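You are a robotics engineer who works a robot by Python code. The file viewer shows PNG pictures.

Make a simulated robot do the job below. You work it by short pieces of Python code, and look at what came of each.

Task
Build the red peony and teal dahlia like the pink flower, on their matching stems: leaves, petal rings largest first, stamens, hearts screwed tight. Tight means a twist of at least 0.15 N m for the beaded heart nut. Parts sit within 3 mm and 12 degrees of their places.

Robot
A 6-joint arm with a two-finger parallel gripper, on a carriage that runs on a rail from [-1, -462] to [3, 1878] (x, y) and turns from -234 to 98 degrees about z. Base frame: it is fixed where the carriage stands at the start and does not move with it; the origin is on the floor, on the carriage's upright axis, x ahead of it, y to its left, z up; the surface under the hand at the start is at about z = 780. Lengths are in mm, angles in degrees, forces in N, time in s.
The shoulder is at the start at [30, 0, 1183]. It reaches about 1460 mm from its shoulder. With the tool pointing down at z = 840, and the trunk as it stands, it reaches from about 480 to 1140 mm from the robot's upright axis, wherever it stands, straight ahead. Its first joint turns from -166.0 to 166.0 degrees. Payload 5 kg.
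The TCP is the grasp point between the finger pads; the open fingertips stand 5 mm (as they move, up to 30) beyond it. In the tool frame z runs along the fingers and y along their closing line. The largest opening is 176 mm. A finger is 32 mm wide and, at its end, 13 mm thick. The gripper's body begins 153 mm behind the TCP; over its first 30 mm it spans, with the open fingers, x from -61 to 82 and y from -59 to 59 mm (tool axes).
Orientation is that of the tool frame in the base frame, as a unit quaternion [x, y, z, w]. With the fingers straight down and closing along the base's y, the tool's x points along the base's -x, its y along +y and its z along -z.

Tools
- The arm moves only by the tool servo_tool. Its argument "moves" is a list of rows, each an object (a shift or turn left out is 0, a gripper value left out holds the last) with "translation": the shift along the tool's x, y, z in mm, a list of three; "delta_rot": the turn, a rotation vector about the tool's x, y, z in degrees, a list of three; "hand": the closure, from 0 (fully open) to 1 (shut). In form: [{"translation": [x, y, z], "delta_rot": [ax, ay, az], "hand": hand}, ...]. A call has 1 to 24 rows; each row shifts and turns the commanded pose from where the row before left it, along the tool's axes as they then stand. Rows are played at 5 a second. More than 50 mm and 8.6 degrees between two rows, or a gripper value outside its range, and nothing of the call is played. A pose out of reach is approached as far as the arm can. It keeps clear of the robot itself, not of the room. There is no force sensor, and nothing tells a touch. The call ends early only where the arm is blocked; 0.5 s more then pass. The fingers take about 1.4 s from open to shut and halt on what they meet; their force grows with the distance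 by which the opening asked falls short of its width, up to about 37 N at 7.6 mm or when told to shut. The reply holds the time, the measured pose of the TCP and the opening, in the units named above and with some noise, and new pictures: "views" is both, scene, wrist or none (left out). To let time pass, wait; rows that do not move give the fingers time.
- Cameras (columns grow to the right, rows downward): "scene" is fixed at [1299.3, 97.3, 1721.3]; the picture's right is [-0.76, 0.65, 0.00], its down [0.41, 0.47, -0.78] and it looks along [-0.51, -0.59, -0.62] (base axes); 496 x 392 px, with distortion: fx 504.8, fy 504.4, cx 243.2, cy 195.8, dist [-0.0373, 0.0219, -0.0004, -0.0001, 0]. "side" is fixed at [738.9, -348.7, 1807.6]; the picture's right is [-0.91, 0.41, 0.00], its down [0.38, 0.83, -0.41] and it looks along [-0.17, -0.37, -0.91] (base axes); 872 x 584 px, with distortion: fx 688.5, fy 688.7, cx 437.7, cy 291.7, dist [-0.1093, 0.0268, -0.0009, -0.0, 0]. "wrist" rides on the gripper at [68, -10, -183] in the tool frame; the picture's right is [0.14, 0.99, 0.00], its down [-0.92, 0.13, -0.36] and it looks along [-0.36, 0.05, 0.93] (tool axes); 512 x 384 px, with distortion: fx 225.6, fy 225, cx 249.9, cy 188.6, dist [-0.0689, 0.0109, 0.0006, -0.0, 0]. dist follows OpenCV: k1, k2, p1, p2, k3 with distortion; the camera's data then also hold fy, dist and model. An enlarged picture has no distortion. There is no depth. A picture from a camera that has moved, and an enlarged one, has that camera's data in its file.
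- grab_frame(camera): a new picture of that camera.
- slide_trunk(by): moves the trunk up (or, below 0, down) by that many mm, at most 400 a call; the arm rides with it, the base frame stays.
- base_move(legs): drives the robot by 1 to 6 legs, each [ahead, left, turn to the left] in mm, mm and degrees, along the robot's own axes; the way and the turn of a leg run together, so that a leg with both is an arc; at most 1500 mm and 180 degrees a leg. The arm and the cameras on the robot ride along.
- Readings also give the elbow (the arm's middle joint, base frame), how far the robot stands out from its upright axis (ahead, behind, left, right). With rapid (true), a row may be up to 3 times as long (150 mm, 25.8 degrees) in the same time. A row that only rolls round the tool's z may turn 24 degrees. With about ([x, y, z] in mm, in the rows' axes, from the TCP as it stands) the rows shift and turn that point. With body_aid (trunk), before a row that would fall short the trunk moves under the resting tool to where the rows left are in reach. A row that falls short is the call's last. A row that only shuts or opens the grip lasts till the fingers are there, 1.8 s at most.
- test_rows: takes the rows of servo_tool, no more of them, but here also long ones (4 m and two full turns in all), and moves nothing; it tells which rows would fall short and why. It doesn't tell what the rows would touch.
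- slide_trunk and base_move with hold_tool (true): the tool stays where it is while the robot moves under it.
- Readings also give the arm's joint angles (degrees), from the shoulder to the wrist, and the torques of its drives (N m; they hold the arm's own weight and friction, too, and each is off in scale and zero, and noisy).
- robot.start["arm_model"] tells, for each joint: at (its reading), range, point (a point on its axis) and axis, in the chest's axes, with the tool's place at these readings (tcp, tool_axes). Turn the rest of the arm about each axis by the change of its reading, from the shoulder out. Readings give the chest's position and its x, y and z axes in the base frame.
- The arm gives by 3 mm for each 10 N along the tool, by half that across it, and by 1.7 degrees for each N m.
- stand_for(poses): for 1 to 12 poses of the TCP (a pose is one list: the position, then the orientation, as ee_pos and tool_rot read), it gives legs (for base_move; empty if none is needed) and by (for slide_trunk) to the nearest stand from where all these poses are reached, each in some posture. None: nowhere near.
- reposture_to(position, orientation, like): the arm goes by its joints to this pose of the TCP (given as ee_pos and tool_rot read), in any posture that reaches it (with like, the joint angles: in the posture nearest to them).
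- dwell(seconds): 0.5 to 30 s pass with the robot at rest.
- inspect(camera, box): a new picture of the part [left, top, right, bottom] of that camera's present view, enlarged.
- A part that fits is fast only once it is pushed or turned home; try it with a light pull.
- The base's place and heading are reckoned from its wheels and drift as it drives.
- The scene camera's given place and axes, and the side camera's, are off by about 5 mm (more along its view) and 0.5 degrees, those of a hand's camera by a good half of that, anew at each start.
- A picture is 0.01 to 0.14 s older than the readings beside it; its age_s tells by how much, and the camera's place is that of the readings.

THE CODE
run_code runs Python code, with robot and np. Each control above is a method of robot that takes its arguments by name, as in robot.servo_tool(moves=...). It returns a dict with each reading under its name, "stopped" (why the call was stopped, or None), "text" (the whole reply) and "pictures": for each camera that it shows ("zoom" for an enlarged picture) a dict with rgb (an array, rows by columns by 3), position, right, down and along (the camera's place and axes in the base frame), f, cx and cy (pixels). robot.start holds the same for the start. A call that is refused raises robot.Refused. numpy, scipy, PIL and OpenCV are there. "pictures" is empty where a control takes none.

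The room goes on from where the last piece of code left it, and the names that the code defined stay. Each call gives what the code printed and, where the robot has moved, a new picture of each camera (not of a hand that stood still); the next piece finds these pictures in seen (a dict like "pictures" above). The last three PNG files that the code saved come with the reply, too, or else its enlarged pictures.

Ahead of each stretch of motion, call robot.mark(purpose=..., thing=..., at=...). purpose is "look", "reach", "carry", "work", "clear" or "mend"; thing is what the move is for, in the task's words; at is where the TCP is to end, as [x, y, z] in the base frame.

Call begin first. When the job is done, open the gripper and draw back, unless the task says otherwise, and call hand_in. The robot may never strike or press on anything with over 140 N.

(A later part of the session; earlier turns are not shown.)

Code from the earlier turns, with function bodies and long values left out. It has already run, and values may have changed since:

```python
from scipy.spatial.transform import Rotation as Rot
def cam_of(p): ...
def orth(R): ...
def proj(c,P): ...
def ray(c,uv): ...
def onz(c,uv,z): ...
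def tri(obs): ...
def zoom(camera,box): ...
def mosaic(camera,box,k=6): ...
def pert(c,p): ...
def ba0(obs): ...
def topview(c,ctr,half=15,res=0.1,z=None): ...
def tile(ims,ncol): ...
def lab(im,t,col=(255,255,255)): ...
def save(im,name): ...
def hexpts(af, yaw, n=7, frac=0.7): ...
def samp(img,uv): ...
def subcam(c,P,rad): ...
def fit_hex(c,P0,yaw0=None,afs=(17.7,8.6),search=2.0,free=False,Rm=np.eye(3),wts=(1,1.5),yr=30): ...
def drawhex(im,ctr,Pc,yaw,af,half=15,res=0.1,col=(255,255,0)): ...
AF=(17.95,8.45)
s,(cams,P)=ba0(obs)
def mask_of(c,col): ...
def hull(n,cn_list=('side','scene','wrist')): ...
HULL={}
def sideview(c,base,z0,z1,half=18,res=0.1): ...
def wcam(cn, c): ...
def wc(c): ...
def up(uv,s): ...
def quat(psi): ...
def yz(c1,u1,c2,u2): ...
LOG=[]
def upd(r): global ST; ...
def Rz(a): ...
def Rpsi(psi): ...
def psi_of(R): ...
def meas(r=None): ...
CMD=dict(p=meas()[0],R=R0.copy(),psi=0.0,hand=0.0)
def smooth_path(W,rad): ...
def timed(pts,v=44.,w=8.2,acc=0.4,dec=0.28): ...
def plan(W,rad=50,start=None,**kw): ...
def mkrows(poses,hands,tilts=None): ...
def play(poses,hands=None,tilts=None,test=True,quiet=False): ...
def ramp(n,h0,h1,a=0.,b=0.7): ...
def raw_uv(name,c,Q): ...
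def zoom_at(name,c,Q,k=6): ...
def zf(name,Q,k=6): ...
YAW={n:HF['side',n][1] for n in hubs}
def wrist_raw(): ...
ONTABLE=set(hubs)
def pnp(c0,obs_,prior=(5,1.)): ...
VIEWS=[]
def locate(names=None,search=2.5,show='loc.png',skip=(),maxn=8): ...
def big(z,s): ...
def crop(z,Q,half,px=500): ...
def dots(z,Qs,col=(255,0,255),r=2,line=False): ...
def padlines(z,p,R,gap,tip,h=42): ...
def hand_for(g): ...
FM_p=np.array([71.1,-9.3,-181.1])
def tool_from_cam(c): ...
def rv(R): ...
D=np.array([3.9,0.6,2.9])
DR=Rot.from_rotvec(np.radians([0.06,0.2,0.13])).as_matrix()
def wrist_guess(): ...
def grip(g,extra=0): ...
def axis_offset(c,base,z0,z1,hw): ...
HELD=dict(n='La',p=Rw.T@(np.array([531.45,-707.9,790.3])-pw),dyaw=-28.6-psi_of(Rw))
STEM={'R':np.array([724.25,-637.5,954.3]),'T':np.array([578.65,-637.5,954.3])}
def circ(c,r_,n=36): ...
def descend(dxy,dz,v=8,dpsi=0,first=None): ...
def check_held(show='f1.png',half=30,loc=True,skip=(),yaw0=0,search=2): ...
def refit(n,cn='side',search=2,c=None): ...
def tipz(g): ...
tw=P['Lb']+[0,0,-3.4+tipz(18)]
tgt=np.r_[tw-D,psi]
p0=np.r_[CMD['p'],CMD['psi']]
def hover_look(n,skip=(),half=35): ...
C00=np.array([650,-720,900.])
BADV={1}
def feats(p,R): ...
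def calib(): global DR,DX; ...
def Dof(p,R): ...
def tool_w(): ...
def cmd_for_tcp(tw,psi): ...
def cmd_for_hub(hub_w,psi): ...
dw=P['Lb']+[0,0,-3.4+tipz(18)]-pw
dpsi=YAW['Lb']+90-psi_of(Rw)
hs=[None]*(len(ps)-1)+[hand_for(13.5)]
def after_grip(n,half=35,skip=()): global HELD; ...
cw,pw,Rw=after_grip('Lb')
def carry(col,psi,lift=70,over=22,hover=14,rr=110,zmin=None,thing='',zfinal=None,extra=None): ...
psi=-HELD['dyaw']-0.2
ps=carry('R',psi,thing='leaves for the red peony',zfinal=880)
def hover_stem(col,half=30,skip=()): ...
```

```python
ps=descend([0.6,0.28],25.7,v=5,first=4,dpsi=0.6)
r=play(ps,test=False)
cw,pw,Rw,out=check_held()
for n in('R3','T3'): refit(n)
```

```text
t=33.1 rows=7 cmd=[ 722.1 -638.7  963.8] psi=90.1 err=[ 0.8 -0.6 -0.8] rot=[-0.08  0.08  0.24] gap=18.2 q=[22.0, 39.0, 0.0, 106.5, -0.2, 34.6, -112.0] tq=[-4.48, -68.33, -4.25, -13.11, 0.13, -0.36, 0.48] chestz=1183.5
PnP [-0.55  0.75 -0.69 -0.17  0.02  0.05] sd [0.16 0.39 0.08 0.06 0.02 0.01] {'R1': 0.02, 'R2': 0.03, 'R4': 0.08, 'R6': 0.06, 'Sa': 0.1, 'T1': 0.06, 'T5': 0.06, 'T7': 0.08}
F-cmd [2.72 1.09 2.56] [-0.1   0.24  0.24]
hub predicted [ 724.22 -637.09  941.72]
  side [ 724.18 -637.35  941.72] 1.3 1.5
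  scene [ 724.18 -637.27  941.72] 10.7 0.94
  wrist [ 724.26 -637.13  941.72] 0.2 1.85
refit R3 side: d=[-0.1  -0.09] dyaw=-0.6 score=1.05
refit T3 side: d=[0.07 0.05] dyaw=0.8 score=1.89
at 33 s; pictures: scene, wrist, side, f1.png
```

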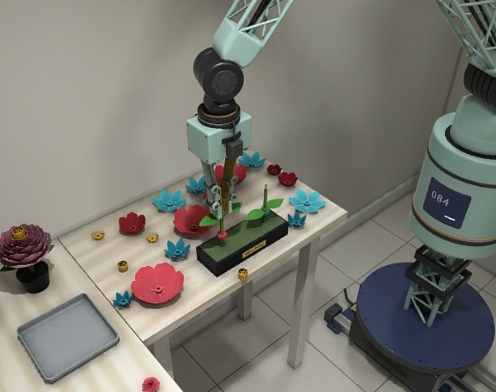

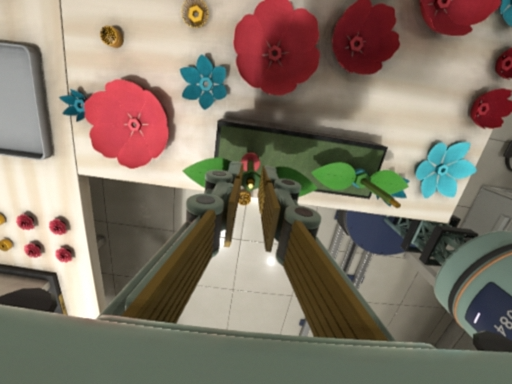

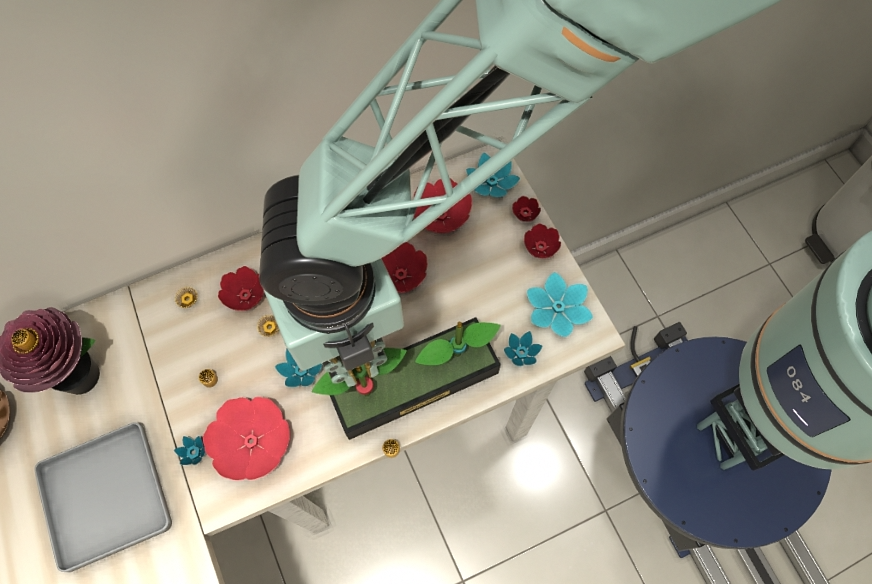

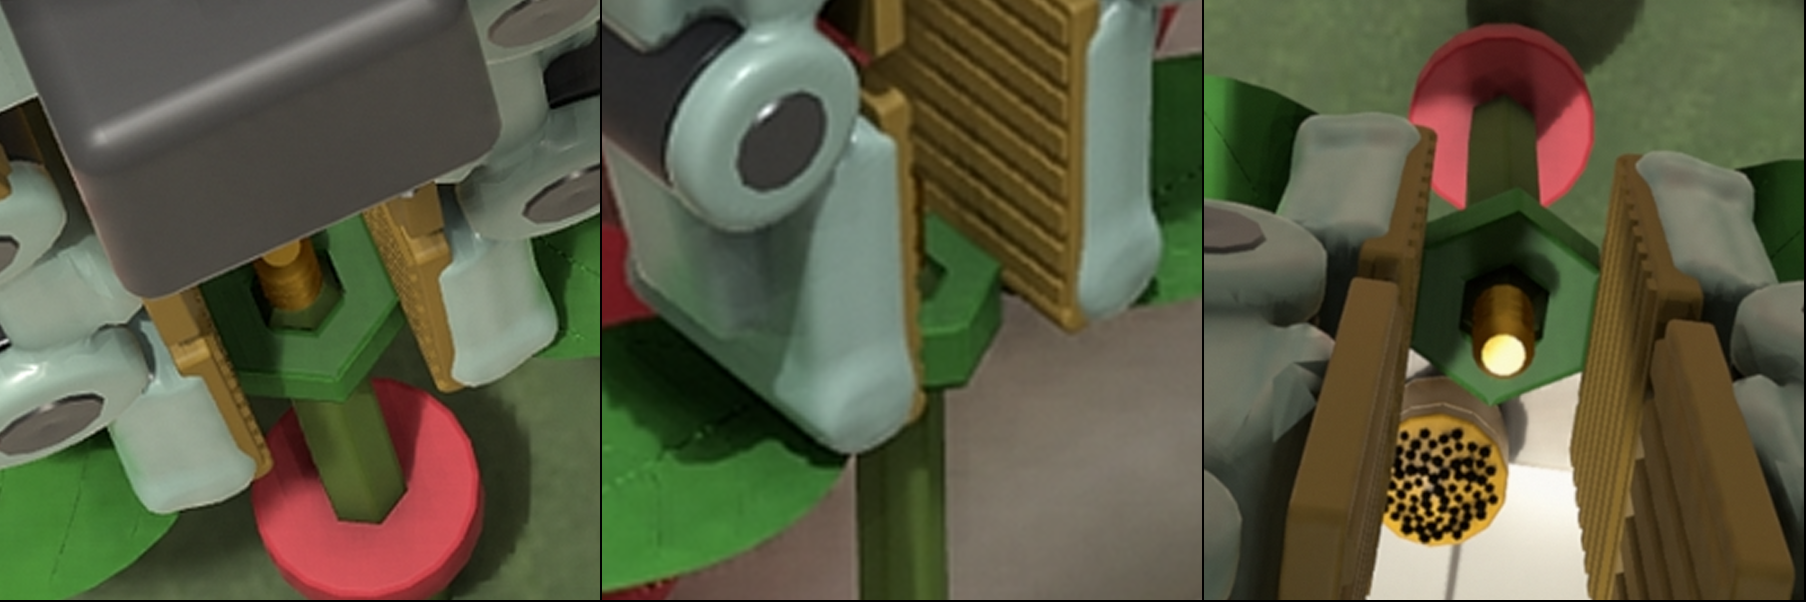

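```python
ps=descend([0.0,-0.15],61.6,v=16)
ps=np.vstack([ps,ps[-1:]]); hs=[None]*(len(ps)-1)+[hand_for(32)]
r=play(ps,hs,test=False)
cw,pw,Rw,out=check_held(loc=False)
RINGS=[f'{c}{i}' for c in 'RT' for i in range(1,8)]
rr=np.arange(0,85,0.5);zz=np.arange(-12,50,0.5);aa=np.arange(0,60,2)
SUP={}
for n in RINGS:
    h=HULL[n]; i,j,k_=np.nonzero(h); pet=0 if int(n[1])%2 else 30
    for name,ang in(('notch',pet+30),('tip',pet)):
        th=np.radians((aa[k_]-ang+30)%60-30); y=rr[i]*np.cos(th); x=rr[i]*np.sin(th); z=zz[j]
        s=''
        for sg in(-1,1):
            m=(np.abs(x)<=15.7)&(x*sg>=0); ym=y[m].max(); mm=m&(y>ym-0.4)
            s+=f' | y={ym:.1f} x={x[mm].mean():.1f} z={z[mm].min():.1f}..{z[mm].max():.1f}'
        print(n,name,s)
```

```text
t=34.8 rows=7 cmd=[ 722.1 -638.8  902.2] psi=90.1 err=[-0.4 -0.3 -0.5] rot=[-0.08  0.08  0.24] gap=31.5 q=[22.0, 43.3, 0.0, 107.6, -0.3, 29.1, -112.0] tq=[-3.76, -71.02, -3.95, -11.43, 0.17, -0.49, 0.41] chestz=1183.5
F-cmd [3.49 0.96 3.52] [0.07 0.22 0.19]
hub predicted [ 724.99 -637.3   881.09]
  side [ 724.4  -636.84  881.09] 0.5 0.95
  scene [ 725.09 -636.12  881.09] 2.2 1.2
  wrist [ 725.56 -639.66  881.09] 1.1 1.23
R1 notch  | y=61.1 x=-10.5 z=17.5..22.0 | y=60.6 x=9.8 z=18.0..22.0
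R1 tip  | y=63.5 x=-1.7 z=24.0..27.0 | y=63.5 x=2.2 z=23.0..27.0
R2 notch  | y=55.6 x=-10.2 z=24.5..28.0 | y=54.8 x=8.8 z=23.0..26.0
R2 tip  | y=57.5 x=-0.8 z=31.0..33.0 | y=57.5 x=1.8 z=30.5..33.0
R3 notch  | y=49.9 x=-7.6 z=24.0..28.0 | y=48.7 x=9.5 z=22.5..29.0
R3 tip  | y=51.5 x=-1.9 z=29.0..34.0 | y=52.0 x=1.8 z=33.0..33.0
R4 notch  | y=43.3 x=-7.6 z=22.5..26.5 | y=42.5 x=9.0 z=24.0..27.0
R4 tip  | y=45.0 x=0.0 z=30.5..31.5 | y=45.0 x=1.4 z=29.5..31.5
R5 notch  | y=36.2 x=-6.8 z=16.0..21.5 | y=35.9 x=6.1 z=19.0..22.5
R5 tip  | y=37.5 x=-1.7 z=24.0..27.0 | y=37.5 x=2.5 z=22.5..26.5
R6 notch  | y=29.7 x=-4.9 z=12.0..17.0 | y=29.2 x=5.3 z=13.0..17.5
R6 tip  | y=30.5 x=-1.6 z=16.0..21.0 | y=30.5 x=1.2 z=16.0..21.0
R7 notch  | y=23.0 x=-4.0 z=7.0..11.5 | y=22.7 x=4.3 z=7.5..11.0
R7 tip  | y=23.5 x=-1.2 z=10.0..14.0 | y=23.5 x=1.6 z=10.5..14.0
T1 notch  | y=47.6 x=-15.5 z=2.5..3.5 | y=47.1 x=15.3 z=2.0..3.5
T1 tip  | y=55.5 x=0.0 z=6.5..8.0 | y=55.5 x=0.0 z=6.5..8.0
T2 notch  | y=44.2 x=-14.4 z=7.0..7.5 | y=43.7 x=14.2 z=6.5..8.0
T2 tip  | y=51.5 x=0.0 z=12.5..13.5 | y=51.5 x=0.0 z=12.5..13.5
T3 notch  | y=40.9 x=-14.9 z=12.0..12.0 | y=36.6 x=14.8 z=12.5..12.5
T3 tip  | y=46.5 x=0.0 z=16.5..17.5 | y=46.5 x=0.6 z=16.5..17.5
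T4 notch  | y=36.6 x=-14.4 z=14.0..15.5 | y=35.7 x=13.8 z=12.0..14.5
T4 tip  | y=41.5 x=0.0 z=19.0..19.0 | y=41.5 x=1.0 z=18.5..19.0
T5 notch  | y=31.5 x=-13.7 z=14.0..17.5 | y=31.1 x=14.6 z=15.0..17.5
T5 tip  | y=35.5 x=0.0 z=18.0..19.0 | y=35.5 x=0.3 z=18.0..19.0
T6 notch  | y=25.4 x=-10.0 z=7.5..14.0 | y=24.9 x=9.8 z=7.5..14.5
T6 tip  | y=28.5 x=0.0 z=14.0..14.5 | y=28.5 x=0.5 z=13.5..14.5
T7 notch  | y=19.5 x=-9.1 z=6.0..13.5 | y=21.0 x=8.8 z=8.0..12.5
T7 tip  | y=23.0 x=-1.7 z=10.5..13.0 | y=22.5 x=0.0 z=12.5..13.5
at 35 s; pictures: scene, wrist, side, f1.png
```

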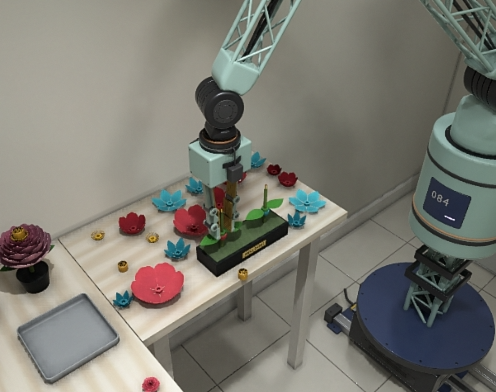

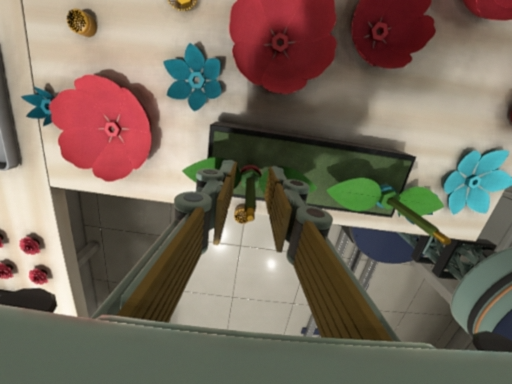

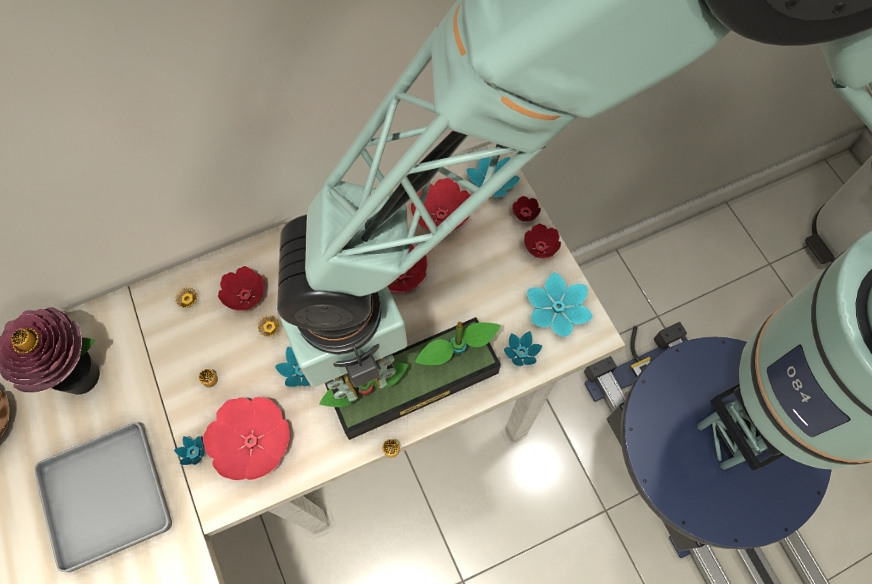

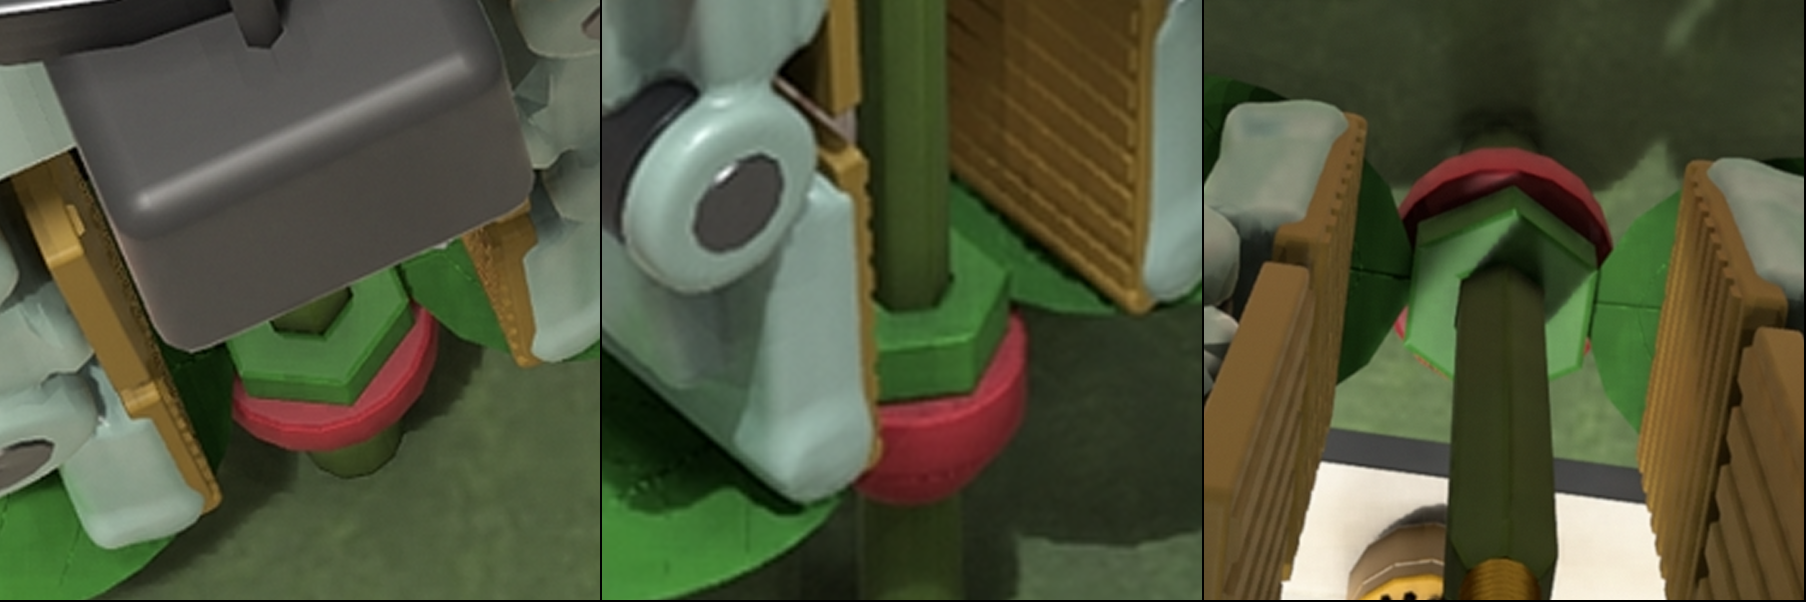

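```python
FM_p=FM_p+[0,-0.5,0]; calib()
RAD=dict(R1=63.5,R2=57.5,R3=52,R4=45,R5=37.5,R6=30.5,R7=23.5,T1=55.5,T2=51.5,T3=46.5,T4=41.5,T5=35.5,T6=28.5,T7=23,Sa=19.5,Sb=19.5,Ha=12.3,Hb=12.3)
TOP=dict(R1=27,R2=33,R3=34,R4=31.5,R5=27,R6=21,R7=14.5,T1=8,T2=14,T3=18,T4=19.5,T5=19.5,T6=17,T7=14,Sa=8,Sb=8,Ha=2,Hb=2)
GRIP=dict(R1=(61,20),R2=(55.3,26),R3=(49.5,26),R4=(43,25),R5=(36,20),R6=(29.5,15),R7=(23,9.5),T1=(47.4,3),T2=(44,7),T3=(40.5,12),T4=(36.3,14.5),T5=(31.3,16),T6=(25.2,11),T7=(20.5,10))
STACK={'R':[],'T':[]}; HEARTS={'Ha','Hb'}
def obstacles(excl=()):
    O=[]
    for n in list(ONTABLE)+list(HEARTS):
        if n not in excl: O.append((n,'c',P[n][:2],RAD[n],P[n][2]+TOP[n]))
    for c in 'RT':
        if 'stem'+c not in excl: O.append(('stem'+c,'c',STEM[c][:2],5,954.3))
        if 'fl'+c not in excl:
            O.append(('leaf'+c,'b',STEM[c][:2],np.array([68,18]),877))
            for i,n in enumerate(STACK[c]): O.append(('on'+n,'c',STEM[c][:2],RAD[n],888+8*i+TOP[n]))
    O+=[('stand','b',np.array([651.8,-637.1]),np.array([124,42]),829),('wall','b',np.array([600,-1488.]),np.array([2000,500]),3000),('pink','c',np.array([1130,-864.]),70,965)]
    return O
def boxpts(x,y,z):
    return np.array([[a,b,c] for a in np.linspace(*x,5) for b in np.linspace(*y,3) for c in z])
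def hand_pts(g):
    t=tipz(g); L=[]
    for s in(-1,1):
        L+=[boxpts((-16,16),(s*g/2,s*(g/2+13)),(t,t-20,t-45)),boxpts((-20.5,20.5),(s*(g/2+7),s*(g/2+29)),(t-40,t-52,t-90,t-102)),boxpts((-20.5,20.5),(s*(g/2+13),s*(g/2+23)),(t-33,))]
    L+=[boxpts((-37,37),(-59,59),(-153,-231)),boxpts((-61,-37),(-16,16),(-160,-200)),boxpts((37,82),(-28,8),(-165,-220)),circ([0,0,-333],62,16)]
    return np.vstack(L)
def clearance(ps,gaps,held=None,excl=(),top=3):
    st=np.r_[CMD['p'],CMD['psi']]; A=np.vstack([st,ps]); G=np.r_[gaps[0],gaps]; res={}
    O=obstacles(excl)
    for s in np.arange(0,len(ps)+.01,0.2):
        q=np.array([np.interp(s,np.arange(len(A)),A[:,j]) for j in range(4)]); g=np.interp(s,np.arange(len(A)),G)
        R=Rpsi(q[3]); pts=hand_pts(g)
        if held is not None:
            n=held['n']; hp=held['p']; r_=RAD[n]
            pts=np.vstack([pts,circ(hp+[0,0,8],10,8),circ(hp+[0,0,5],r_*0.55,16),circ(hp+[0,0,-TOP[n]*0.15+1],r_*0.8,24),circ(hp+[0,0,-TOP[n]*0.6],r_,24)])
        X=q[:3]+Dof(q[:3],R)+pts@R.T
        for nm,k_,c,sz,zt in O:
            if k_=='c': dh=np.linalg.norm(X[:,:2]-c,axis=1)-sz
            else: e=np.abs(X[:,:2]-c)-sz; dh=np.linalg.norm(np.maximum(e,0),axis=1)+np.minimum(e.max(1),0)
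            dz=X[:,2]-zt; d=np.where((dh>0)|(dz>0),np.hypot(np.maximum(dh,0),np.maximum(dz,0)),np.maximum(dh,dz)).min()
            if nm not in res or d<res[nm][0]: res[nm]=(d,s)
    return [(k_,round(float(v[0]),1),round(float(v[1]),1)) for k_,v in sorted(res.items(),key=lambda t:t[1][0])[:top]]
def gap_of(h): return 176-175.7*h
def notch_psis(n):
    a=YAW[n]+(30 if int(n[1])%2 else 0)-90
    return sorted([(a+60*k_+180)%360-180 for k_ in range(6)])
def grip_pose(n,psi,depth=9):
    y,zc=GRIP[n]; return cmd_for_tcp(P[n]+[0,0,zc-depth+tipz(2*y)],psi-0.2)
def options(n,depth=9,marg=6):
    y,zc=GRIP[n]; save_=dict(CMD)
    for psi in notch_psis(n):
        t=grip_pose(n,psi,depth); CMD.update(p=t[:3]+[0,0,60],psi=t[3])
        a=clearance(np.array([t]),[2*(y+marg)],excl=(n,)); 
        az=np.degrees(np.arctan2(-(t[1]+361),t[0]-30))
        print(n,f'psi={psi:.1f} q7={-psi-az:.0f}',a)
    CMD.update(save_)
for n in ['R1','R2','T1','R3','T2','T3','R4','T4','R5','T5','R6','T6','R7','T7']:
    options(n); ONTABLE.discard(n)
ONTABLE|=set(RINGS)
```

```text
R1 psi=-142.6 q7=124 [('T7', 17.6, 1.0), ('Hb', 34.1, 1.0), ('leafR', 54.1, 0.6)]
R1 psi=-82.6 q7=64 [('T7', -0.2, 1.0), ('T5', 20.7, 1.0), ('leafR', 20.8, 0.6)]
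R1 psi=-22.6 q7=4 [('T5', 26.7, 1.0), ('Hb', 47.7, 1.0), ('T7', 64.4, 1.0)]
R1 psi=37.4 q7=-56 [('T7', 17.6, 1.0), ('Hb', 34.1, 1.0), ('leafR', 54.1, 0.6)]
R1 psi=97.4 q7=-116 [('T7', -0.2, 1.0), ('T5', 20.7, 1.0), ('leafR', 20.8, 0.6)]
R1 psi=157.4 q7=-176 [('T5', 26.7, 1.0), ('Hb', 47.7, 1.0), ('T7', 64.4, 1.0)]
R2 psi=-136.4 q7=105 [('stand', 29.1, 1.0), ('T2', 30.2, 1.0), ('Sa', 35.2, 1.0)]
R2 psi=-76.4 q7=45 [('R4', -2.6, 1.0), ('T5', -0.1, 1.0), ('Sa', 34.5, 1.0)]
R2 psi=-16.4 q7=-15 [('T2', 6.8, 1.0), ('stand', 19.8, 1.0), ('T5', 22.1, 1.0)]
R2 psi=43.6 q7=-75 [('stand', 29.1, 1.0), ('T2', 30.2, 1.0), ('Sa', 35.2, 1.0)]
R2 psi=103.6 q7=-135 [('R4', -2.6, 1.0), ('T5', -0.1, 1.0), ('Sa', 34.5, 1.0)]
R2 psi=163.6 q7=-195 [('T2', 6.8, 1.0), ('stand', 19.8, 1.0), ('T5', 22.1, 1.0)]
T1 psi=-169.9 q7=130 [('R6', 8.5, 1.0), ('T6', 55.3, 1.0), ('R7', 74.6, 1.0)]
T1 psi=-109.9 q7=70 [('T6', 26.0, 1.0), ('leafT', 36.7, 1.0), ('stand', 53.1, 1.0)]
T1 psi=-49.9 q7=10 [('T6', 3.1, 1.0), ('R6', 18.8, 1.0), ('leafT', 44.1, 1.0)]
T1 psi=10.1 q7=-50 [('R6', 8.5, 1.0), ('T6', 55.3, 1.0), ('R7', 74.6, 1.0)]
T1 psi=70.1 q7=-110 [('T6', 26.0, 1.0), ('leafT', 36.7, 1.0), ('stand', 53.1, 1.0)]
T1 psi=130.1 q7=-170 [('T6', 3.1, 1.0), ('R6', 18.8, 1.0), ('leafT', 44.1, 1.0)]
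R3 psi=-129.7 q7=81 [('T4', 0.7, 1.0), ('T3', 27.4, 1.0), ('wall', 31.9, 0.0)]
R3 psi=-69.7 q7=21 [('T3', 1.0, 1.0), ('T4', 7.1, 1.0), ('R4', 15.3, 1.0)]
R3 psi=-9.7 q7=-39 [('wall', 15.1, 0.0), ('R4', 34.8, 1.0), ('T3', 41.8, 1.0)]
R3 psi=50.3 q7=-99 [('T4', 0.7, 1.0), ('wall', 21.1, 0.0), ('T3', 27.4, 1.0)]
R3 psi=110.3 q7=-159 [('T3', 1.0, 1.0), ('T4', 7.1, 1.0), ('R4', 15.3, 1.0)]
R3 psi=170.3 q7=-219 [('wall', 15.1, 0.0), ('R4', 34.8, 1.0), ('T3', 41.8, 1.0)]
T2 psi=-162.9 q7=123 [('wall', -5.2, 0.0), ('R4', 26.1, 1.0), ('T4', 47.4, 0.8)]
T2 psi=-102.9 q7=63 [('T4', 1.1, 0.8), ('wall', 13.3, 0.0), ('R4', 26.9, 1.0)]
T2 psi=-42.9 q7=3 [('wall', 4.7, 0.0), ('T4', 21.1, 1.0), ('R5', 37.4, 1.0)]
T2 psi=17.1 q7=-57 [('wall', -5.2, 0.0), ('R4', 26.1, 1.0), ('T4', 47.4, 0.8)]
T2 psi=77.1 q7=-117 [('wall', -9.9, 0.0), ('T4', 1.1, 0.8), ('R4', 26.9, 1.0)]
T2 psi=137.1 q7=-177 [('wall', 4.7, 0.0), ('T4', 21.1, 1.0), ('R5', 37.4, 1.0)]
T3 psi=-156.5 q7=99 [('wall', -1.1, 0.0), ('R7', 1.2, 1.0), ('R6', 48.3, 1.0)]
T3 psi=-96.5 q7=39 [('wall', 13.9, 0.0), ('R7', 40.4, 1.0), ('T4', 98.9, 1.0)]
T3 psi=-36.5 q7=-21 [('wall', 3.6, 0.0), ('R7', 27.6, 1.0), ('R6', 63.2, 1.0)]
T3 psi=23.5 q7=-81 [('wall', -1.1, 0.0), ('R7', 1.2, 1.0), ('R6', 48.3, 1.0)]
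T3 psi=83.5 q7=-141 [('wall', -8.3, 0.0), ('R7', 40.4, 1.0), ('T4', 98.9, 1.0)]
T3 psi=143.5 q7=-201 [('wall', 3.6, 0.0), ('R7', 27.6, 1.0), ('R6', 63.2, 1.0)]
R4 psi=-122.3 q7=84 [('T4', 28.6, 1.0), ('stand', 75.2, 1.0), ('leafT', 96.4, 1.0)]
R4 psi=-62.3 q7=24 [('T4', 30.5, 1.0), ('stand', 80.0, 1.0), ('leafR', 101.3, 1.0)]
R4 psi=-2.3 q7=-36 [('T4', -2.0, 1.0), ('stand', 56.4, 1.0), ('leafT', 76.7, 1.0)]
R4 psi=57.7 q7=-96 [('T4', 28.6, 1.0), ('stand', 75.2, 1.0), ('wall', 92.7, 0.0)]
R4 psi=117.7 q7=-156 [('T4', 30.5, 1.0), ('stand', 80.0, 1.0), ('wall', 100.4, 0.0)]
R4 psi=177.7 q7=-216 [('T4', -2.0, 1.0), ('stand', 56.4, 1.0), ('leafT', 76.7, 1.0)]
T4 psi=-149.6 q7=105 [('wall', 4.4, 0.0), ('stand', 160.7, 1.0), ('R7', 165.6, 1.0)]
T4 psi=-89.6 q7=45 [('wall', 14.4, 0.0), ('R5', 140.4, 1.0), ('R7', 156.5, 1.0)]
T4 psi=-29.6 q7=-15 [('wall', 4.3, 0.0), ('R5', 159.5, 1.0), ('stand', 160.6, 1.0)]
T4 psi=30.4 q7=-75 [('wall', 4.4, 0.0), ('stand', 160.7, 1.0), ('R7', 165.6, 1.0)]
T4 psi=90.4 q7=-135 [('wall', -5.7, 0.0), ('R5', 140.4, 1.0), ('R7', 156.5, 1.0)]
T4 psi=150.4 q7=-195 [('wall', 4.3, 0.0), ('R5', 159.5, 1.0), ('stand', 160.6, 1.0)]
R5 psi=-177.9 q7=145 [('Sa', 4.1, 1.0), ('wall', 33.1, 0.0), ('Sb', 53.5, 1.0)]
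R5 psi=-117.9 q7=85 [('Sa', 17.9, 1.0), ('Sb', 20.8, 1.0), ('wall', 43.0, 0.0)]
R5 psi=-57.9 q7=25 [('Sa', 37.4, 1.0), ('Sb', 40.3, 1.0), ('wall', 42.2, 0.0)]
R5 psi=2.1 q7=-35 [('Sa', 4.1, 1.0), ('wall', 33.1, 0.0), ('Sb', 53.5, 1.0)]
R5 psi=62.1 q7=-95 [('Sa', 17.9, 1.0), ('wall', 19.2, 0.0), ('Sb', 20.8, 1.0)]
R5 psi=122.1 q7=-155 [('wall', 30.9, 0.0), ('Sa', 37.4, 1.0), ('Sb', 40.3, 1.0)]
T5 psi=-142.0 q7=117 [('stand', 2.1, 1.0), ('leafR', 5.2, 1.0), ('Sa', 18.9, 1.0)]
T5 psi=-82.0 q7=57 [('stand', 33.1, 1.0), ('stemR', 51.8, 1.0), ('leafR', 55.8, 1.0)]
T5 psi=-22.0 q7=-3 [('leafR', 16.1, 0.4), ('Sa', 24.2, 1.0), ('stand', 26.8, 1.0)]
T5 psi=38.0 q7=-63 [('stand', 2.1, 1.0), ('leafR', 5.2, 1.0), ('Sa', 18.9, 1.0)]
T5 psi=98.0 q7=-123 [('stand', 33.1, 1.0), ('leafR', 55.8, 1.0), ('Sa', 59.5, 1.0)]
T5 psi=158.0 q7=-183 [('leafR', 16.1, 0.4), ('Sa', 24.2, 1.0), ('stand', 26.8, 1.0)]
R6 psi=-167.3 q7=117 [('R7', -5.7, 1.0), ('T6', 112.8, 1.0), ('leafT', 144.5, 1.0)]
R6 psi=-107.3 q7=57 [('R7', 32.3, 1.0), ('stand', 125.7, 1.0), ('leafT', 131.2, 1.0)]
R6 psi=-47.3 q7=-3 [('R7', 6.4, 1.0), ('T6', 99.2, 1.0), ('leafT', 114.2, 1.0)]
R6 psi=12.7 q7=-63 [('R7', -5.7, 1.0), ('T6', 112.8, 1.0), ('leafT', 144.5, 1.0)]
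R6 psi=72.7 q7=-123 [('R7', 32.3, 1.0), ('stand', 125.7, 1.0), ('leafT', 131.2, 1.0)]
R6 psi=132.7 q7=-183 [('R7', 6.4, 1.0), ('T6', 99.2, 1.0), ('leafT', 114.2, 1.0)]
T6 psi=-137.4 q7=108 [('leafT', -16.6, 0.6), ('stand', -3.3, 1.0), ('stemT', 34.4, 1.0)]
T6 psi=-77.4 q7=48 [('stand', -3.3, 1.0), ('leafT', -2.3, 0.4), ('stemT', 34.8, 1.0)]
T6 psi=-17.4 q7=-12 [('leafT', 22.7, 1.0), ('stand', 23.1, 1.0), ('stemT', 45.6, 1.0)]
T6 psi=42.6 q7=-72 [('leafT', -16.6, 0.6), ('stand', -3.3, 1.0), ('stemT', 34.4, 1.0)]
T6 psi=102.6 q7=-132 [('stand', -3.3, 1.0), ('leafT', -2.3, 0.4), ('stemT', 34.8, 1.0)]
T6 psi=162.6 q7=-192 [('leafT', 22.7, 1.0), ('stand', 23.1, 1.0), ('stemT', 36.1, 1.0)]
R7 psi=-161.4 q7=106 [('wall', 90.3, 0.0), ('leafT', 183.0, 1.0), ('stand', 190.6, 1.0)]
R7 psi=-101.4 q7=46 [('wall', 95.0, 0.0), ('stand', 179.0, 1.0), ('leafT', 189.5, 1.0)]
R7 psi=-41.4 q7=-14 [('wall', 89.2, 0.0), ('stand', 167.4, 1.0), ('leafT', 173.6, 1.0)]
R7 psi=18.6 q7=-74 [('wall', 90.3, 0.0), ('leafT', 188.7, 1.0), ('stand', 190.6, 1.0)]
R7 psi=78.6 q7=-134 [('wall', 72.0, 0.0), ('stand', 179.0, 1.0), ('leafT', 189.5, 1.0)]
R7 psi=138.6 q7=-194 [('wall', 89.2, 0.0), ('stand', 167.4, 1.0), ('leafT', 173.6, 1.0)]
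T7 psi=-143.2 q7=125 [('Hb', 75.5, 1.0), ('pink', 105.5, 1.0), ('leafR', 154.6, 0.2)]
T7 psi=-83.2 q7=65 [('Hb', 65.8, 1.0), ('pink', 104.5, 1.0), ('leafR', 146.7, 0.2)]
T7 psi=-23.2 q7=5 [('Hb', 54.4, 1.0), ('pink', 104.6, 1.0), ('Sa', 148.3, 1.0)]
T7 psi=36.8 q7=-55 [('Hb', 75.5, 1.0), ('pink', 105.5, 1.0), ('leafR', 154.6, 0.2)]
T7 psi=96.8 q7=-115 [('Hb', 65.8, 1.0), ('pink', 81.9, 1.0), ('leafR', 146.7, 0.2)]
T7 psi=156.8 q7=-175 [('Hb', 54.4, 1.0), ('pink', 96.6, 1.0), ('Sa', 148.3, 1.0)]
at 35 s; pictures: none, as the robot has not moved
```

```python
for L in LOG[2:]:
    c=L['cmd']; so=L['stands out']; print(round(c['psi']),L['joint angles'][0],L['finger_gap'],'ahead',round(so[0]-c['p'][0]),'right',round(so[3]-(-361.5-c['p'][1])))
def reach_plan(n,psi,depth=9,marg=6,exit_z=1000,hover=None,mid=None,verbose=True,gap=None,open_by=0.75):
    calib()
    y,zc=GRIP[n]; g=gap or 2*(y+marg); t=grip_pose(n,psi,depth); p0=np.r_[CMD['p'],CMD['psi']]
    hover=hover if hover is not None else (TOP[n]-zc+depth+6)
    h=t+[0,0,hover,0]; d=t[:2]-p0[:2]; L=np.linalg.norm(d)
    f=min(0.75,(mid or 110)/L); z0=max(exit_z,p0[2]+20)
    W=[[p0[0],p0[1],z0,p0[3]],[*(p0[:2]+d*f),z0,p0[3]+(t[3]-p0[3])*max(f,0.5)],h+[0,0,60,0],h]
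    ps=plan(W,rad=[min(30,(z0-p0[2])*0.5),50,40])
    hs=ramp(len(ps),CMD['hand'],hand_for(g),0.0,open_by)
    if verbose: print(ps.round(0))
    print('clear',clearance(ps,[gap_of(x) for x in hs],excl=(n,),top=5))
    return ps,hs,t
refit('R1')
ps,hs,t=reach_plan('R1',37.4,exit_z=1005)
```

```text
3 40.8 31.9 ahead 70 right 68
4 37.4 26.6 ahead 68 right 68
61 35.3 27.3 ahead 72 right 88
61 35.3 18.1 ahead 73 right 89
90 27.4 18.1 ahead 71 right 92
90 27.3 18.1 ahead 70 right 93
90 27.3 18.1 ahead 69 right 93
90 27.3 29.7 ahead 69 right 93
87 27.1 29.7 ahead 69 right 92
87 27.1 18.2 ahead 69 right 93
89 22.0 18.2 ahead 70 right 93
90 22.0 18.2 ahead 71 right 92
90 22.0 31.5 ahead 69 right 92
refit R1 side: d=[ 0.02 -0.04] dyaw=-0.4 score=2.13
[[ 722. -639.  919.   90.]
 [ 722. -639.  952.   90.]
 [ 725. -639.  993.   89.]
 [ 751. -641. 1005.   82.]
 [ 779. -644. 1005.   74.]
 [ 806. -646. 1005.   66.]
 [ 833. -648.  993.   59.]
 [ 860. -650.  966.   51.]
 [ 885. -652.  933.   44.]
 [ 904. -654.  896.   39.]
 [ 909. -654.  866.   37.]
 [ 909. -654.  848.   37.]
 [ 909. -654.  841.   37.]]
clear [('leafR', -0.8, 0.0), ('stemR', 15.8, 0.0), ('T7', 28.0, 13.0), ('Hb', 41.0, 13.0), ('leafT', 43.8, 0.0)]
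at 35 s; pictures: 260_zoom.png
```

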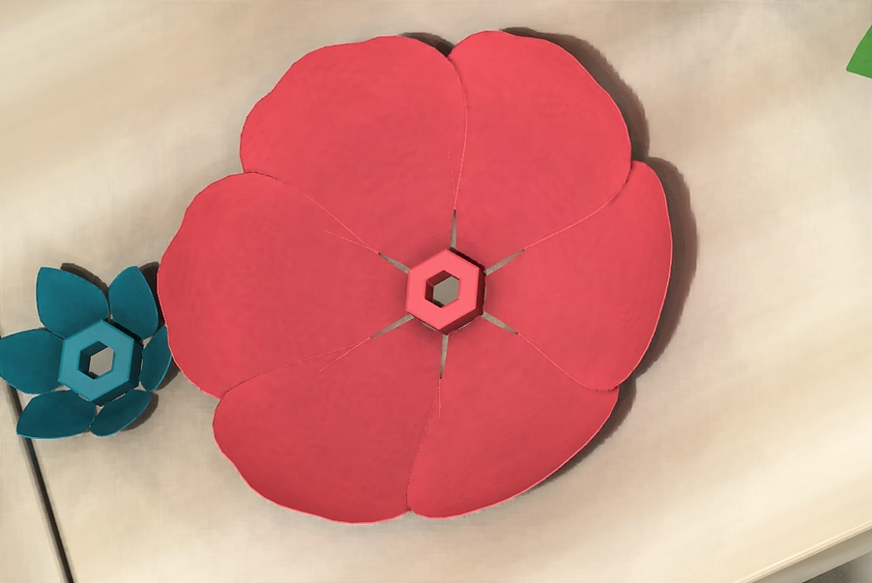

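```python
robot.mark(purpose='reach',thing='red petal ring 1 (largest)',at=[float(x) for x in t[:3]])
hs=ramp(len(ps),CMD['hand'],hand_for(134),0.05,0.75)
r=play(ps,hs,quiet=True)
cw,pw,Rw,a,b=hover_look('R1',half=85)
```

```text
t=37.8 rows=13 cmd=[ 909.1 -654.5  840.7] psi=37.2 err=[ 2.3 -0.7  0.9] rot=[0.07 0.15 0.25] gap=134.1 q=[18.6, 58.2, 0.0, 78.8, 0.0, 43.1, -55.8] tq=[-3.62, -85.82, -4.34, -14.56, 0.23, -0.65, 0.48] chestz=1183.5
PnP [ 1.01 -0.52 -0.78 -0.09 -0.14  0.01] sd [3.38 3.19 0.96 0.77 0.72 0.04] {'T5': 0.0, 'T7': 0.0}
F-cmd [3.12 1.29 2.88] [-0.05  0.09  0.17]
refit R1 wrist: d=[-0.01 -0.09] dyaw=-0.4 score=2.02
refit R1 side: d=[-0.87  2.25] dyaw=-4.8 score=0.41
hub in tool [ 0.59  1.42 53.33]
at 38 s; pictures: scene, wrist, side, f1.png
```

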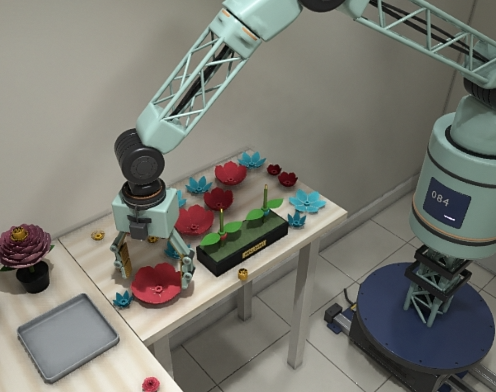

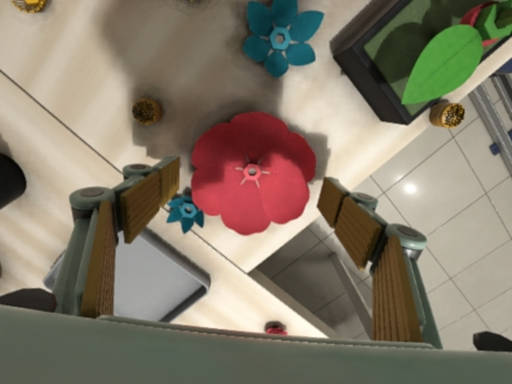

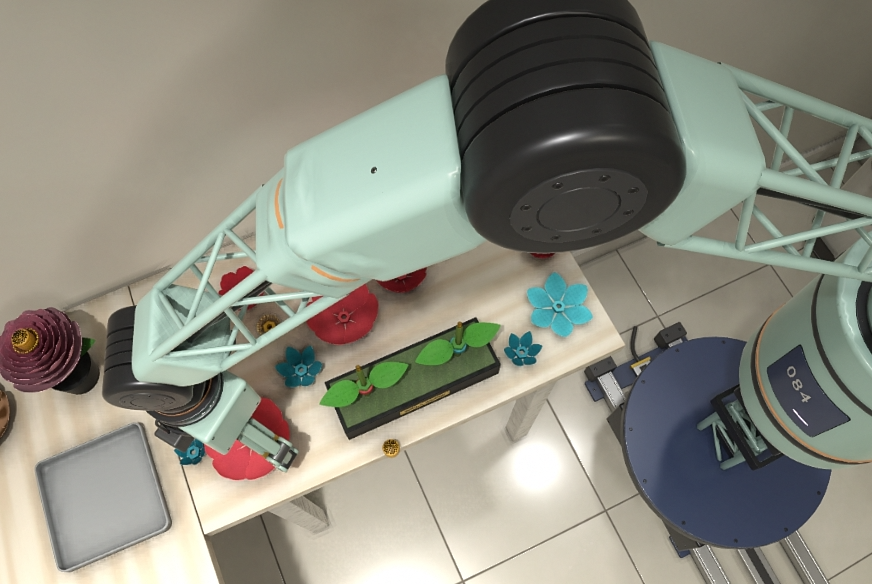

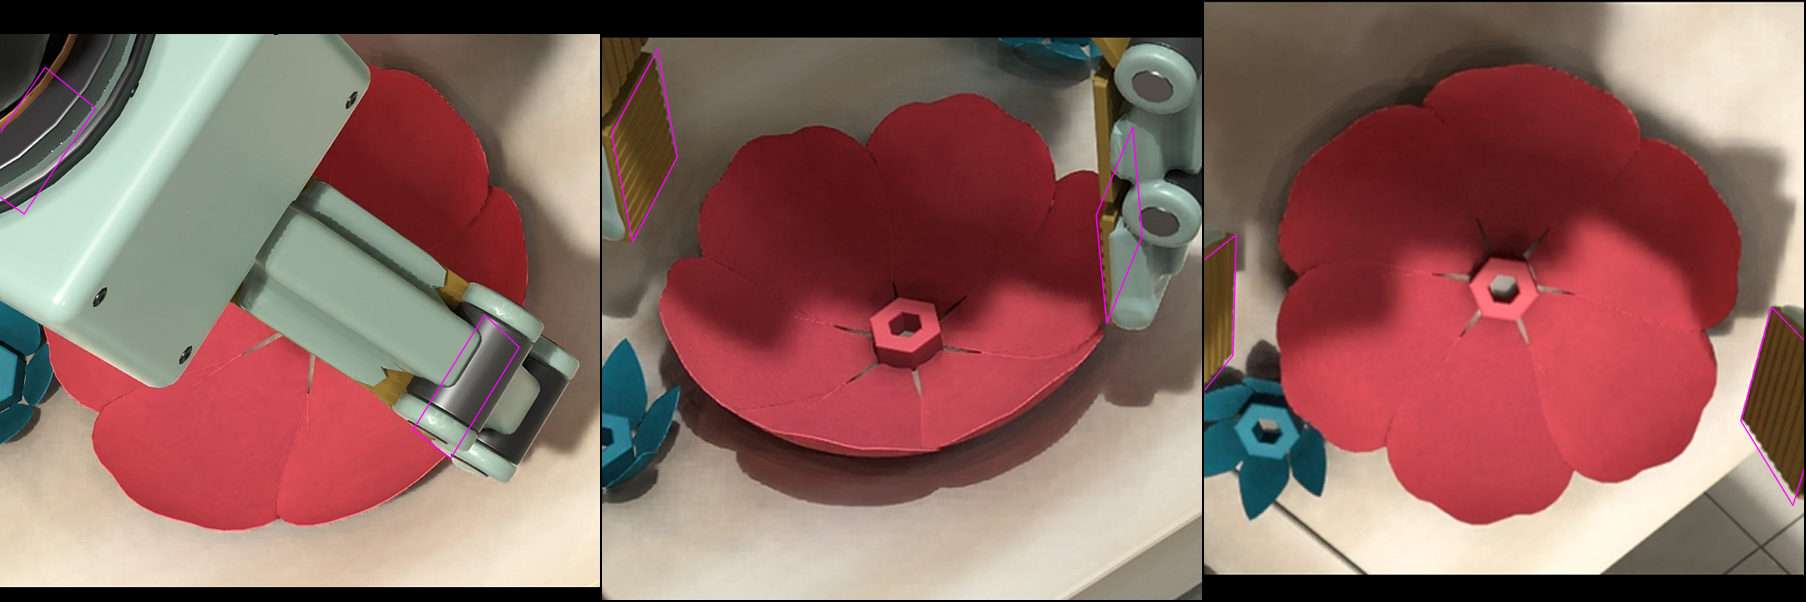

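```python
def locate(names=None,search=2.5,show=None,skip=(),prior=(0.8,0.15),quiet=False):
    c0=wrist_guess(); ob=[];nm=[];ims=[];raw=None;cand=[]
    for n in (names or sorted(ONTABLE)):
        if n in skip: continue
        q=c0['R']@(P[n]-c0['pos'])
        if q[2]<50 or np.hypot(*q[:2])/q[2]>1.45: continue
        u,v=raw_uv('wrist',c0,P[n])
        if 12<u<500 and 12<v<300+(u/512)*42: cand.append(n)
    for n in cand:
        z=zoom_at('wrist',c0,P[n]); raw=z['raw']
        Pc,yaw,_,sc=fit_hex(z,P[n],yaw0=YAW[n],afs=AF,search=search,yr=0)
        ok=sc>1.6 and abs(yaw-YAW[n])<4
        if ok:
            q=c0['R']@(Pc-c0['pos']); ob.append((P[n].copy(),q[:2]/q[2])); nm.append(n)
    if raw is None: c=wrist_raw(); raw=(c['pos'],c['R'])
    if not ob:
        print('no landmarks'); VIEWS.append(dict(meas=meas(),cmd=dict(CMD),obs=ob,names=nm,cam=c0,q=ST['joint angles'],raw=raw)); return c0
    c,x,res,cov=pnp(c0,ob,prior)
    bad=np.linalg.norm(res,axis=1)>0.6
    if np.any(bad) and len(ob)-np.sum(bad)>=2:
        print('dropped',[n for n,b in zip(nm,bad) if b]); ob=[o for o,b in zip(ob,bad) if not b]; nm=[n for n,b in zip(nm,bad) if not b]; c,x,res,cov=pnp(c0,ob,prior)
    print('PnP',x.round(2),{n:round(float(np.linalg.norm(r_)),2) for n,r_ in zip(nm,res)})
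    VIEWS.append(dict(meas=meas(),cmd=dict(CMD),obs=ob,names=nm,cam=c,q=ST['joint angles'],raw=raw))
    return c
def go_grip(n,pw,Rw,hubw,yaw,depth=9,squeeze=4,v=12,dpsi_on=True):
    y,zc=GRIP[n]
    dw=np.r_[hubw[:2],P[n][2]+zc-depth+tipz(2*y)]-pw
    dpsi=((yaw+(30 if int(n[1])%2 else 0)-90-psi_of(Rw))+30)%60-30 if dpsi_on else 0
    print('dw',dw.round(2),'dpsi',round(dpsi,2))
    assert np.linalg.norm(dw[:2])<4 and abs(dpsi)<4
    ps=descend(dw[:2],-dw[2],v=v,dpsi=dpsi,first=5)
    ps=np.vstack([ps,ps[-1:]]); hs=[None]*(len(ps)-1)+[hand_for(2*y-squeeze)]
    return play(ps,hs,test=False)
pw=pw+Rw@[0,0,0]
r=go_grip('R1',pw,Rw,a[0],YAW['R1']-0.3)
cw,pw,Rw=after_grip('R1',half=85)
```

```text
dw [ -1.41   0.73 -21.24] dpsi -0.27
t=39.2 rows=5 cmd=[ 907.7 -653.7  819.5] psi=36.9 err=[1.4 0.1 1.5] rot=[-0.04  0.11  0.05] gap=121.0 q=[18.5, 59.3, 0.0, 79.1, -0.1, 41.8, -55.2] tq=[-3.97, -86.96, -4.08, -15.0, 0.12, -0.56, 0.45] chestz=1183.5
PnP [ 0.23 -0.08 -0.18 -0.01 -0.03 -0.22] {'T5': 0.02, 'T7': 0.02}
F-cmd [2.24 1.8  3.48] [ 0.03  0.21 -0.05]
refit R1 wrist: d=[-0.36  0.86] dyaw=-0.8 score=2.06
refit R1 side: d=[2.34 2.49] dyaw=0.3 score=0.55
refit R1 scene: d=[-0.3   0.67] dyaw=-0.2 score=2.27
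HELD [-0.78 -0.05 32.68] -60.3
at 39 s; pictures: scene, wrist, side, f1.png
```

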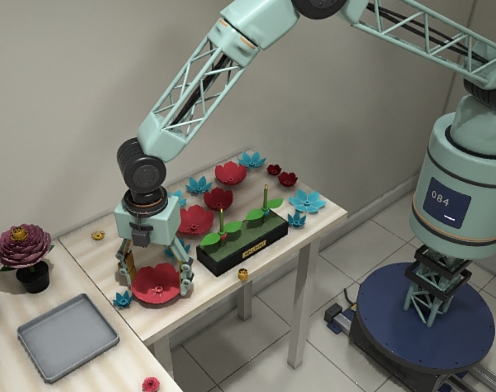

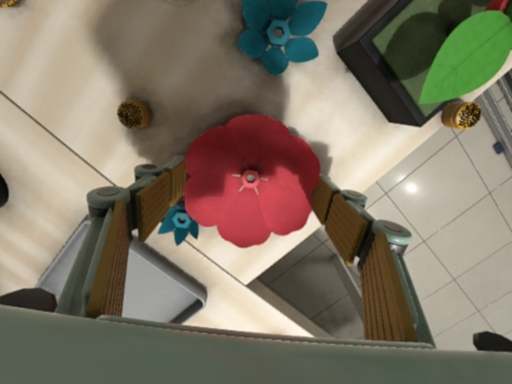

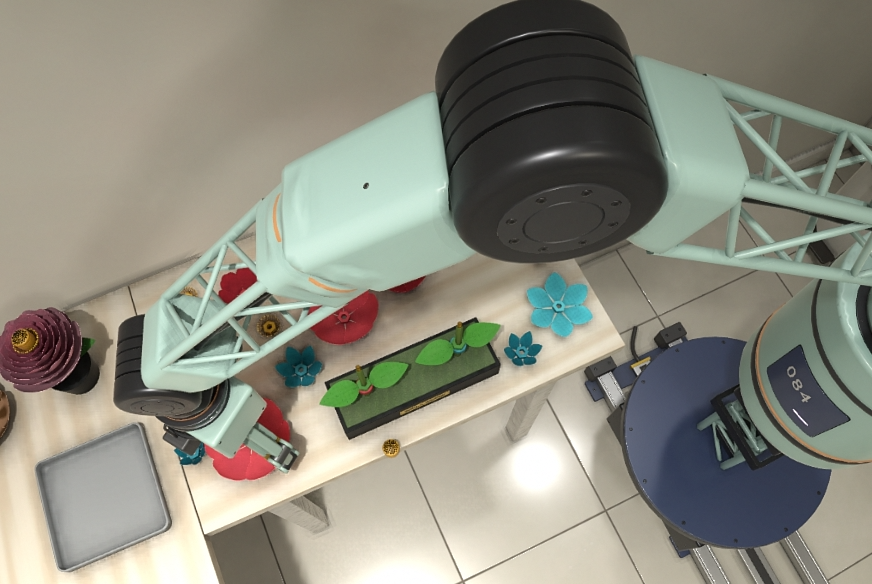

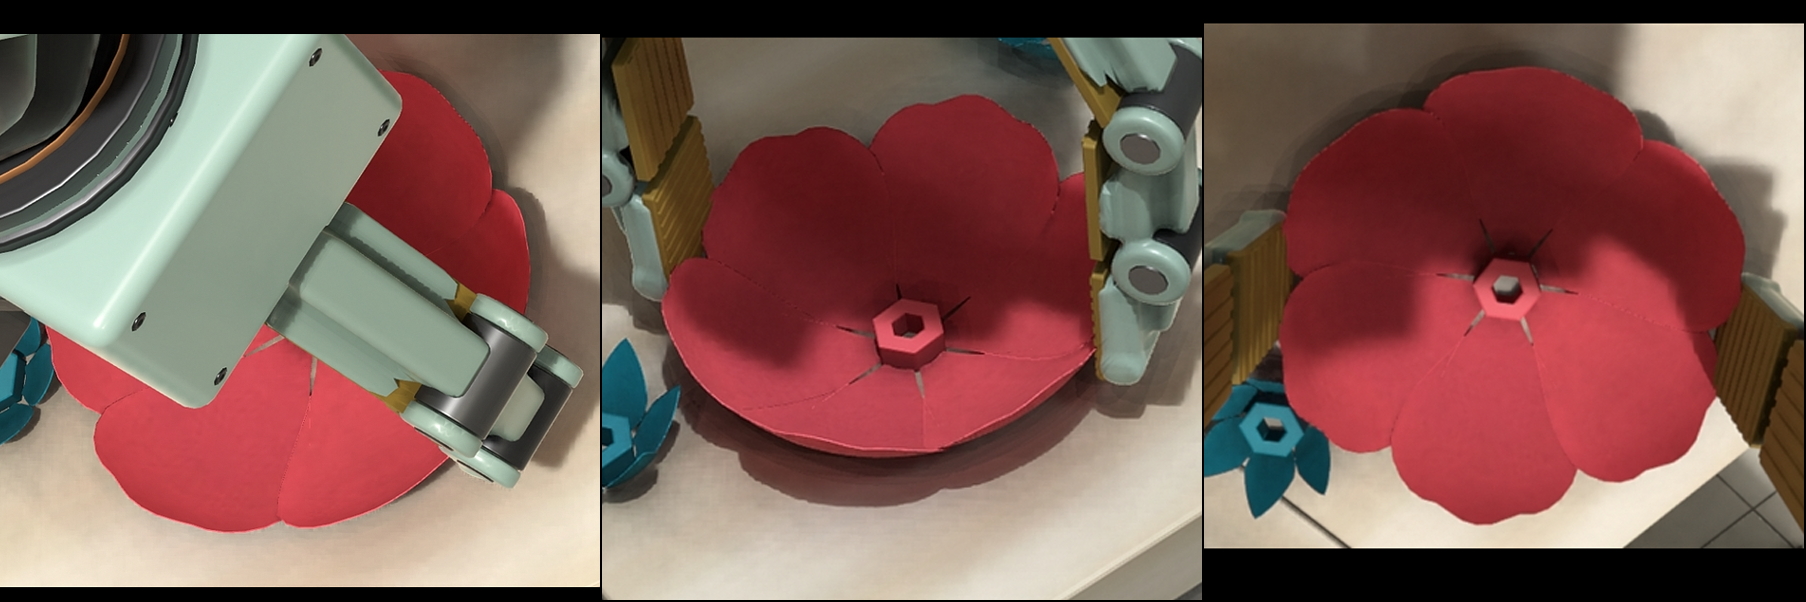

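```python
def stem_psi(near=None):
    near=CMD['psi'] if near is None else near
    a=-HELD['dyaw']-0.15; return a+60*round((near-a)/60)
def do_carry(col,psi,thing,go=True,**kw):
    n=HELD['n']; zf_=888+8*len(STACK[col])
    ps=carry(col,psi,thing=thing,zfinal=zf_,**kw)
    cl=clearance(ps,[ST['finger_gap']]*len(ps),held=HELD,excl=(n,),top=5); print('clear',cl)
    if go: return play(ps,quiet=True)
    print(ps.round(0)); return ps
psi=stem_psi(60); print(psi)
ps=do_carry('R',psi,'red petal ring 1 (largest)',go=False,lift=90,rr=120)
```

```text
60.123795492503284
clear [('T7', 4.0, 0.0), ('stemR', 7.7, 11.0), ('T5', 31.3, 0.2), ('Hb', 39.4, 0.0), ('leafR', 51.1, 2.8)]
[[ 908. -654.  836.   37.]
 [ 908. -654.  868.   37.]
 [ 902. -653.  907.   38.]
 [ 887. -652.  944.   40.]
 [ 866. -650.  978.   42.]
 [ 839. -648. 1007.   46.]
 [ 801. -645. 1019.   50.]
 [ 761. -642. 1020.   55.]
 [ 733. -640. 1018.   59.]
 [ 722. -639. 1005.   60.]
 [ 722. -639.  998.   60.]]
at 39 s; pictures: none, as the robot has not moved
```

```python
r=play(ps,quiet=True)
e,out,cw=hover_stem('R',half=75)
```

```text
t=41.8 rows=11 cmd=[ 721.8 -639.1  997.9] psi=60.1 err=[ 1.9  0.  -0.3] rot=[ 0.11 -0.2   0.03] gap=121.0 q=[22.1, 36.6, 0.0, 105.9, 0.3, 37.3, -82.4] tq=[-4.6, -67.79, -4.07, -13.61, 0.11, -0.56, 0.39] chestz=1183.5
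PnP [-0.2  -0.09  0.14  0.06 -0.26 -0.13] {'R2': 0.03, 'R5': 0.07, 'Sa': 0.02, 'Sb': 0.04, 'T5': 0.05, 'T7': 0.06}
F-cmd [2.91 0.97 3.43] [ 0.1  -0.02  0.04]
hub predicted [ 725.16 -637.44  968.62]
  side [ 724.27 -637.36  968.62] 0.5 2.09
  scene [ 725.22 -637.14  968.62] -0.4 2.06
  wrist [ 725.13 -637.41  968.62] -0.4 2.27
correction [-0.88 -0.09] yaw -0.4 height over tip 6.3
at 42 s; pictures: scene, wrist, side, f1.png
```

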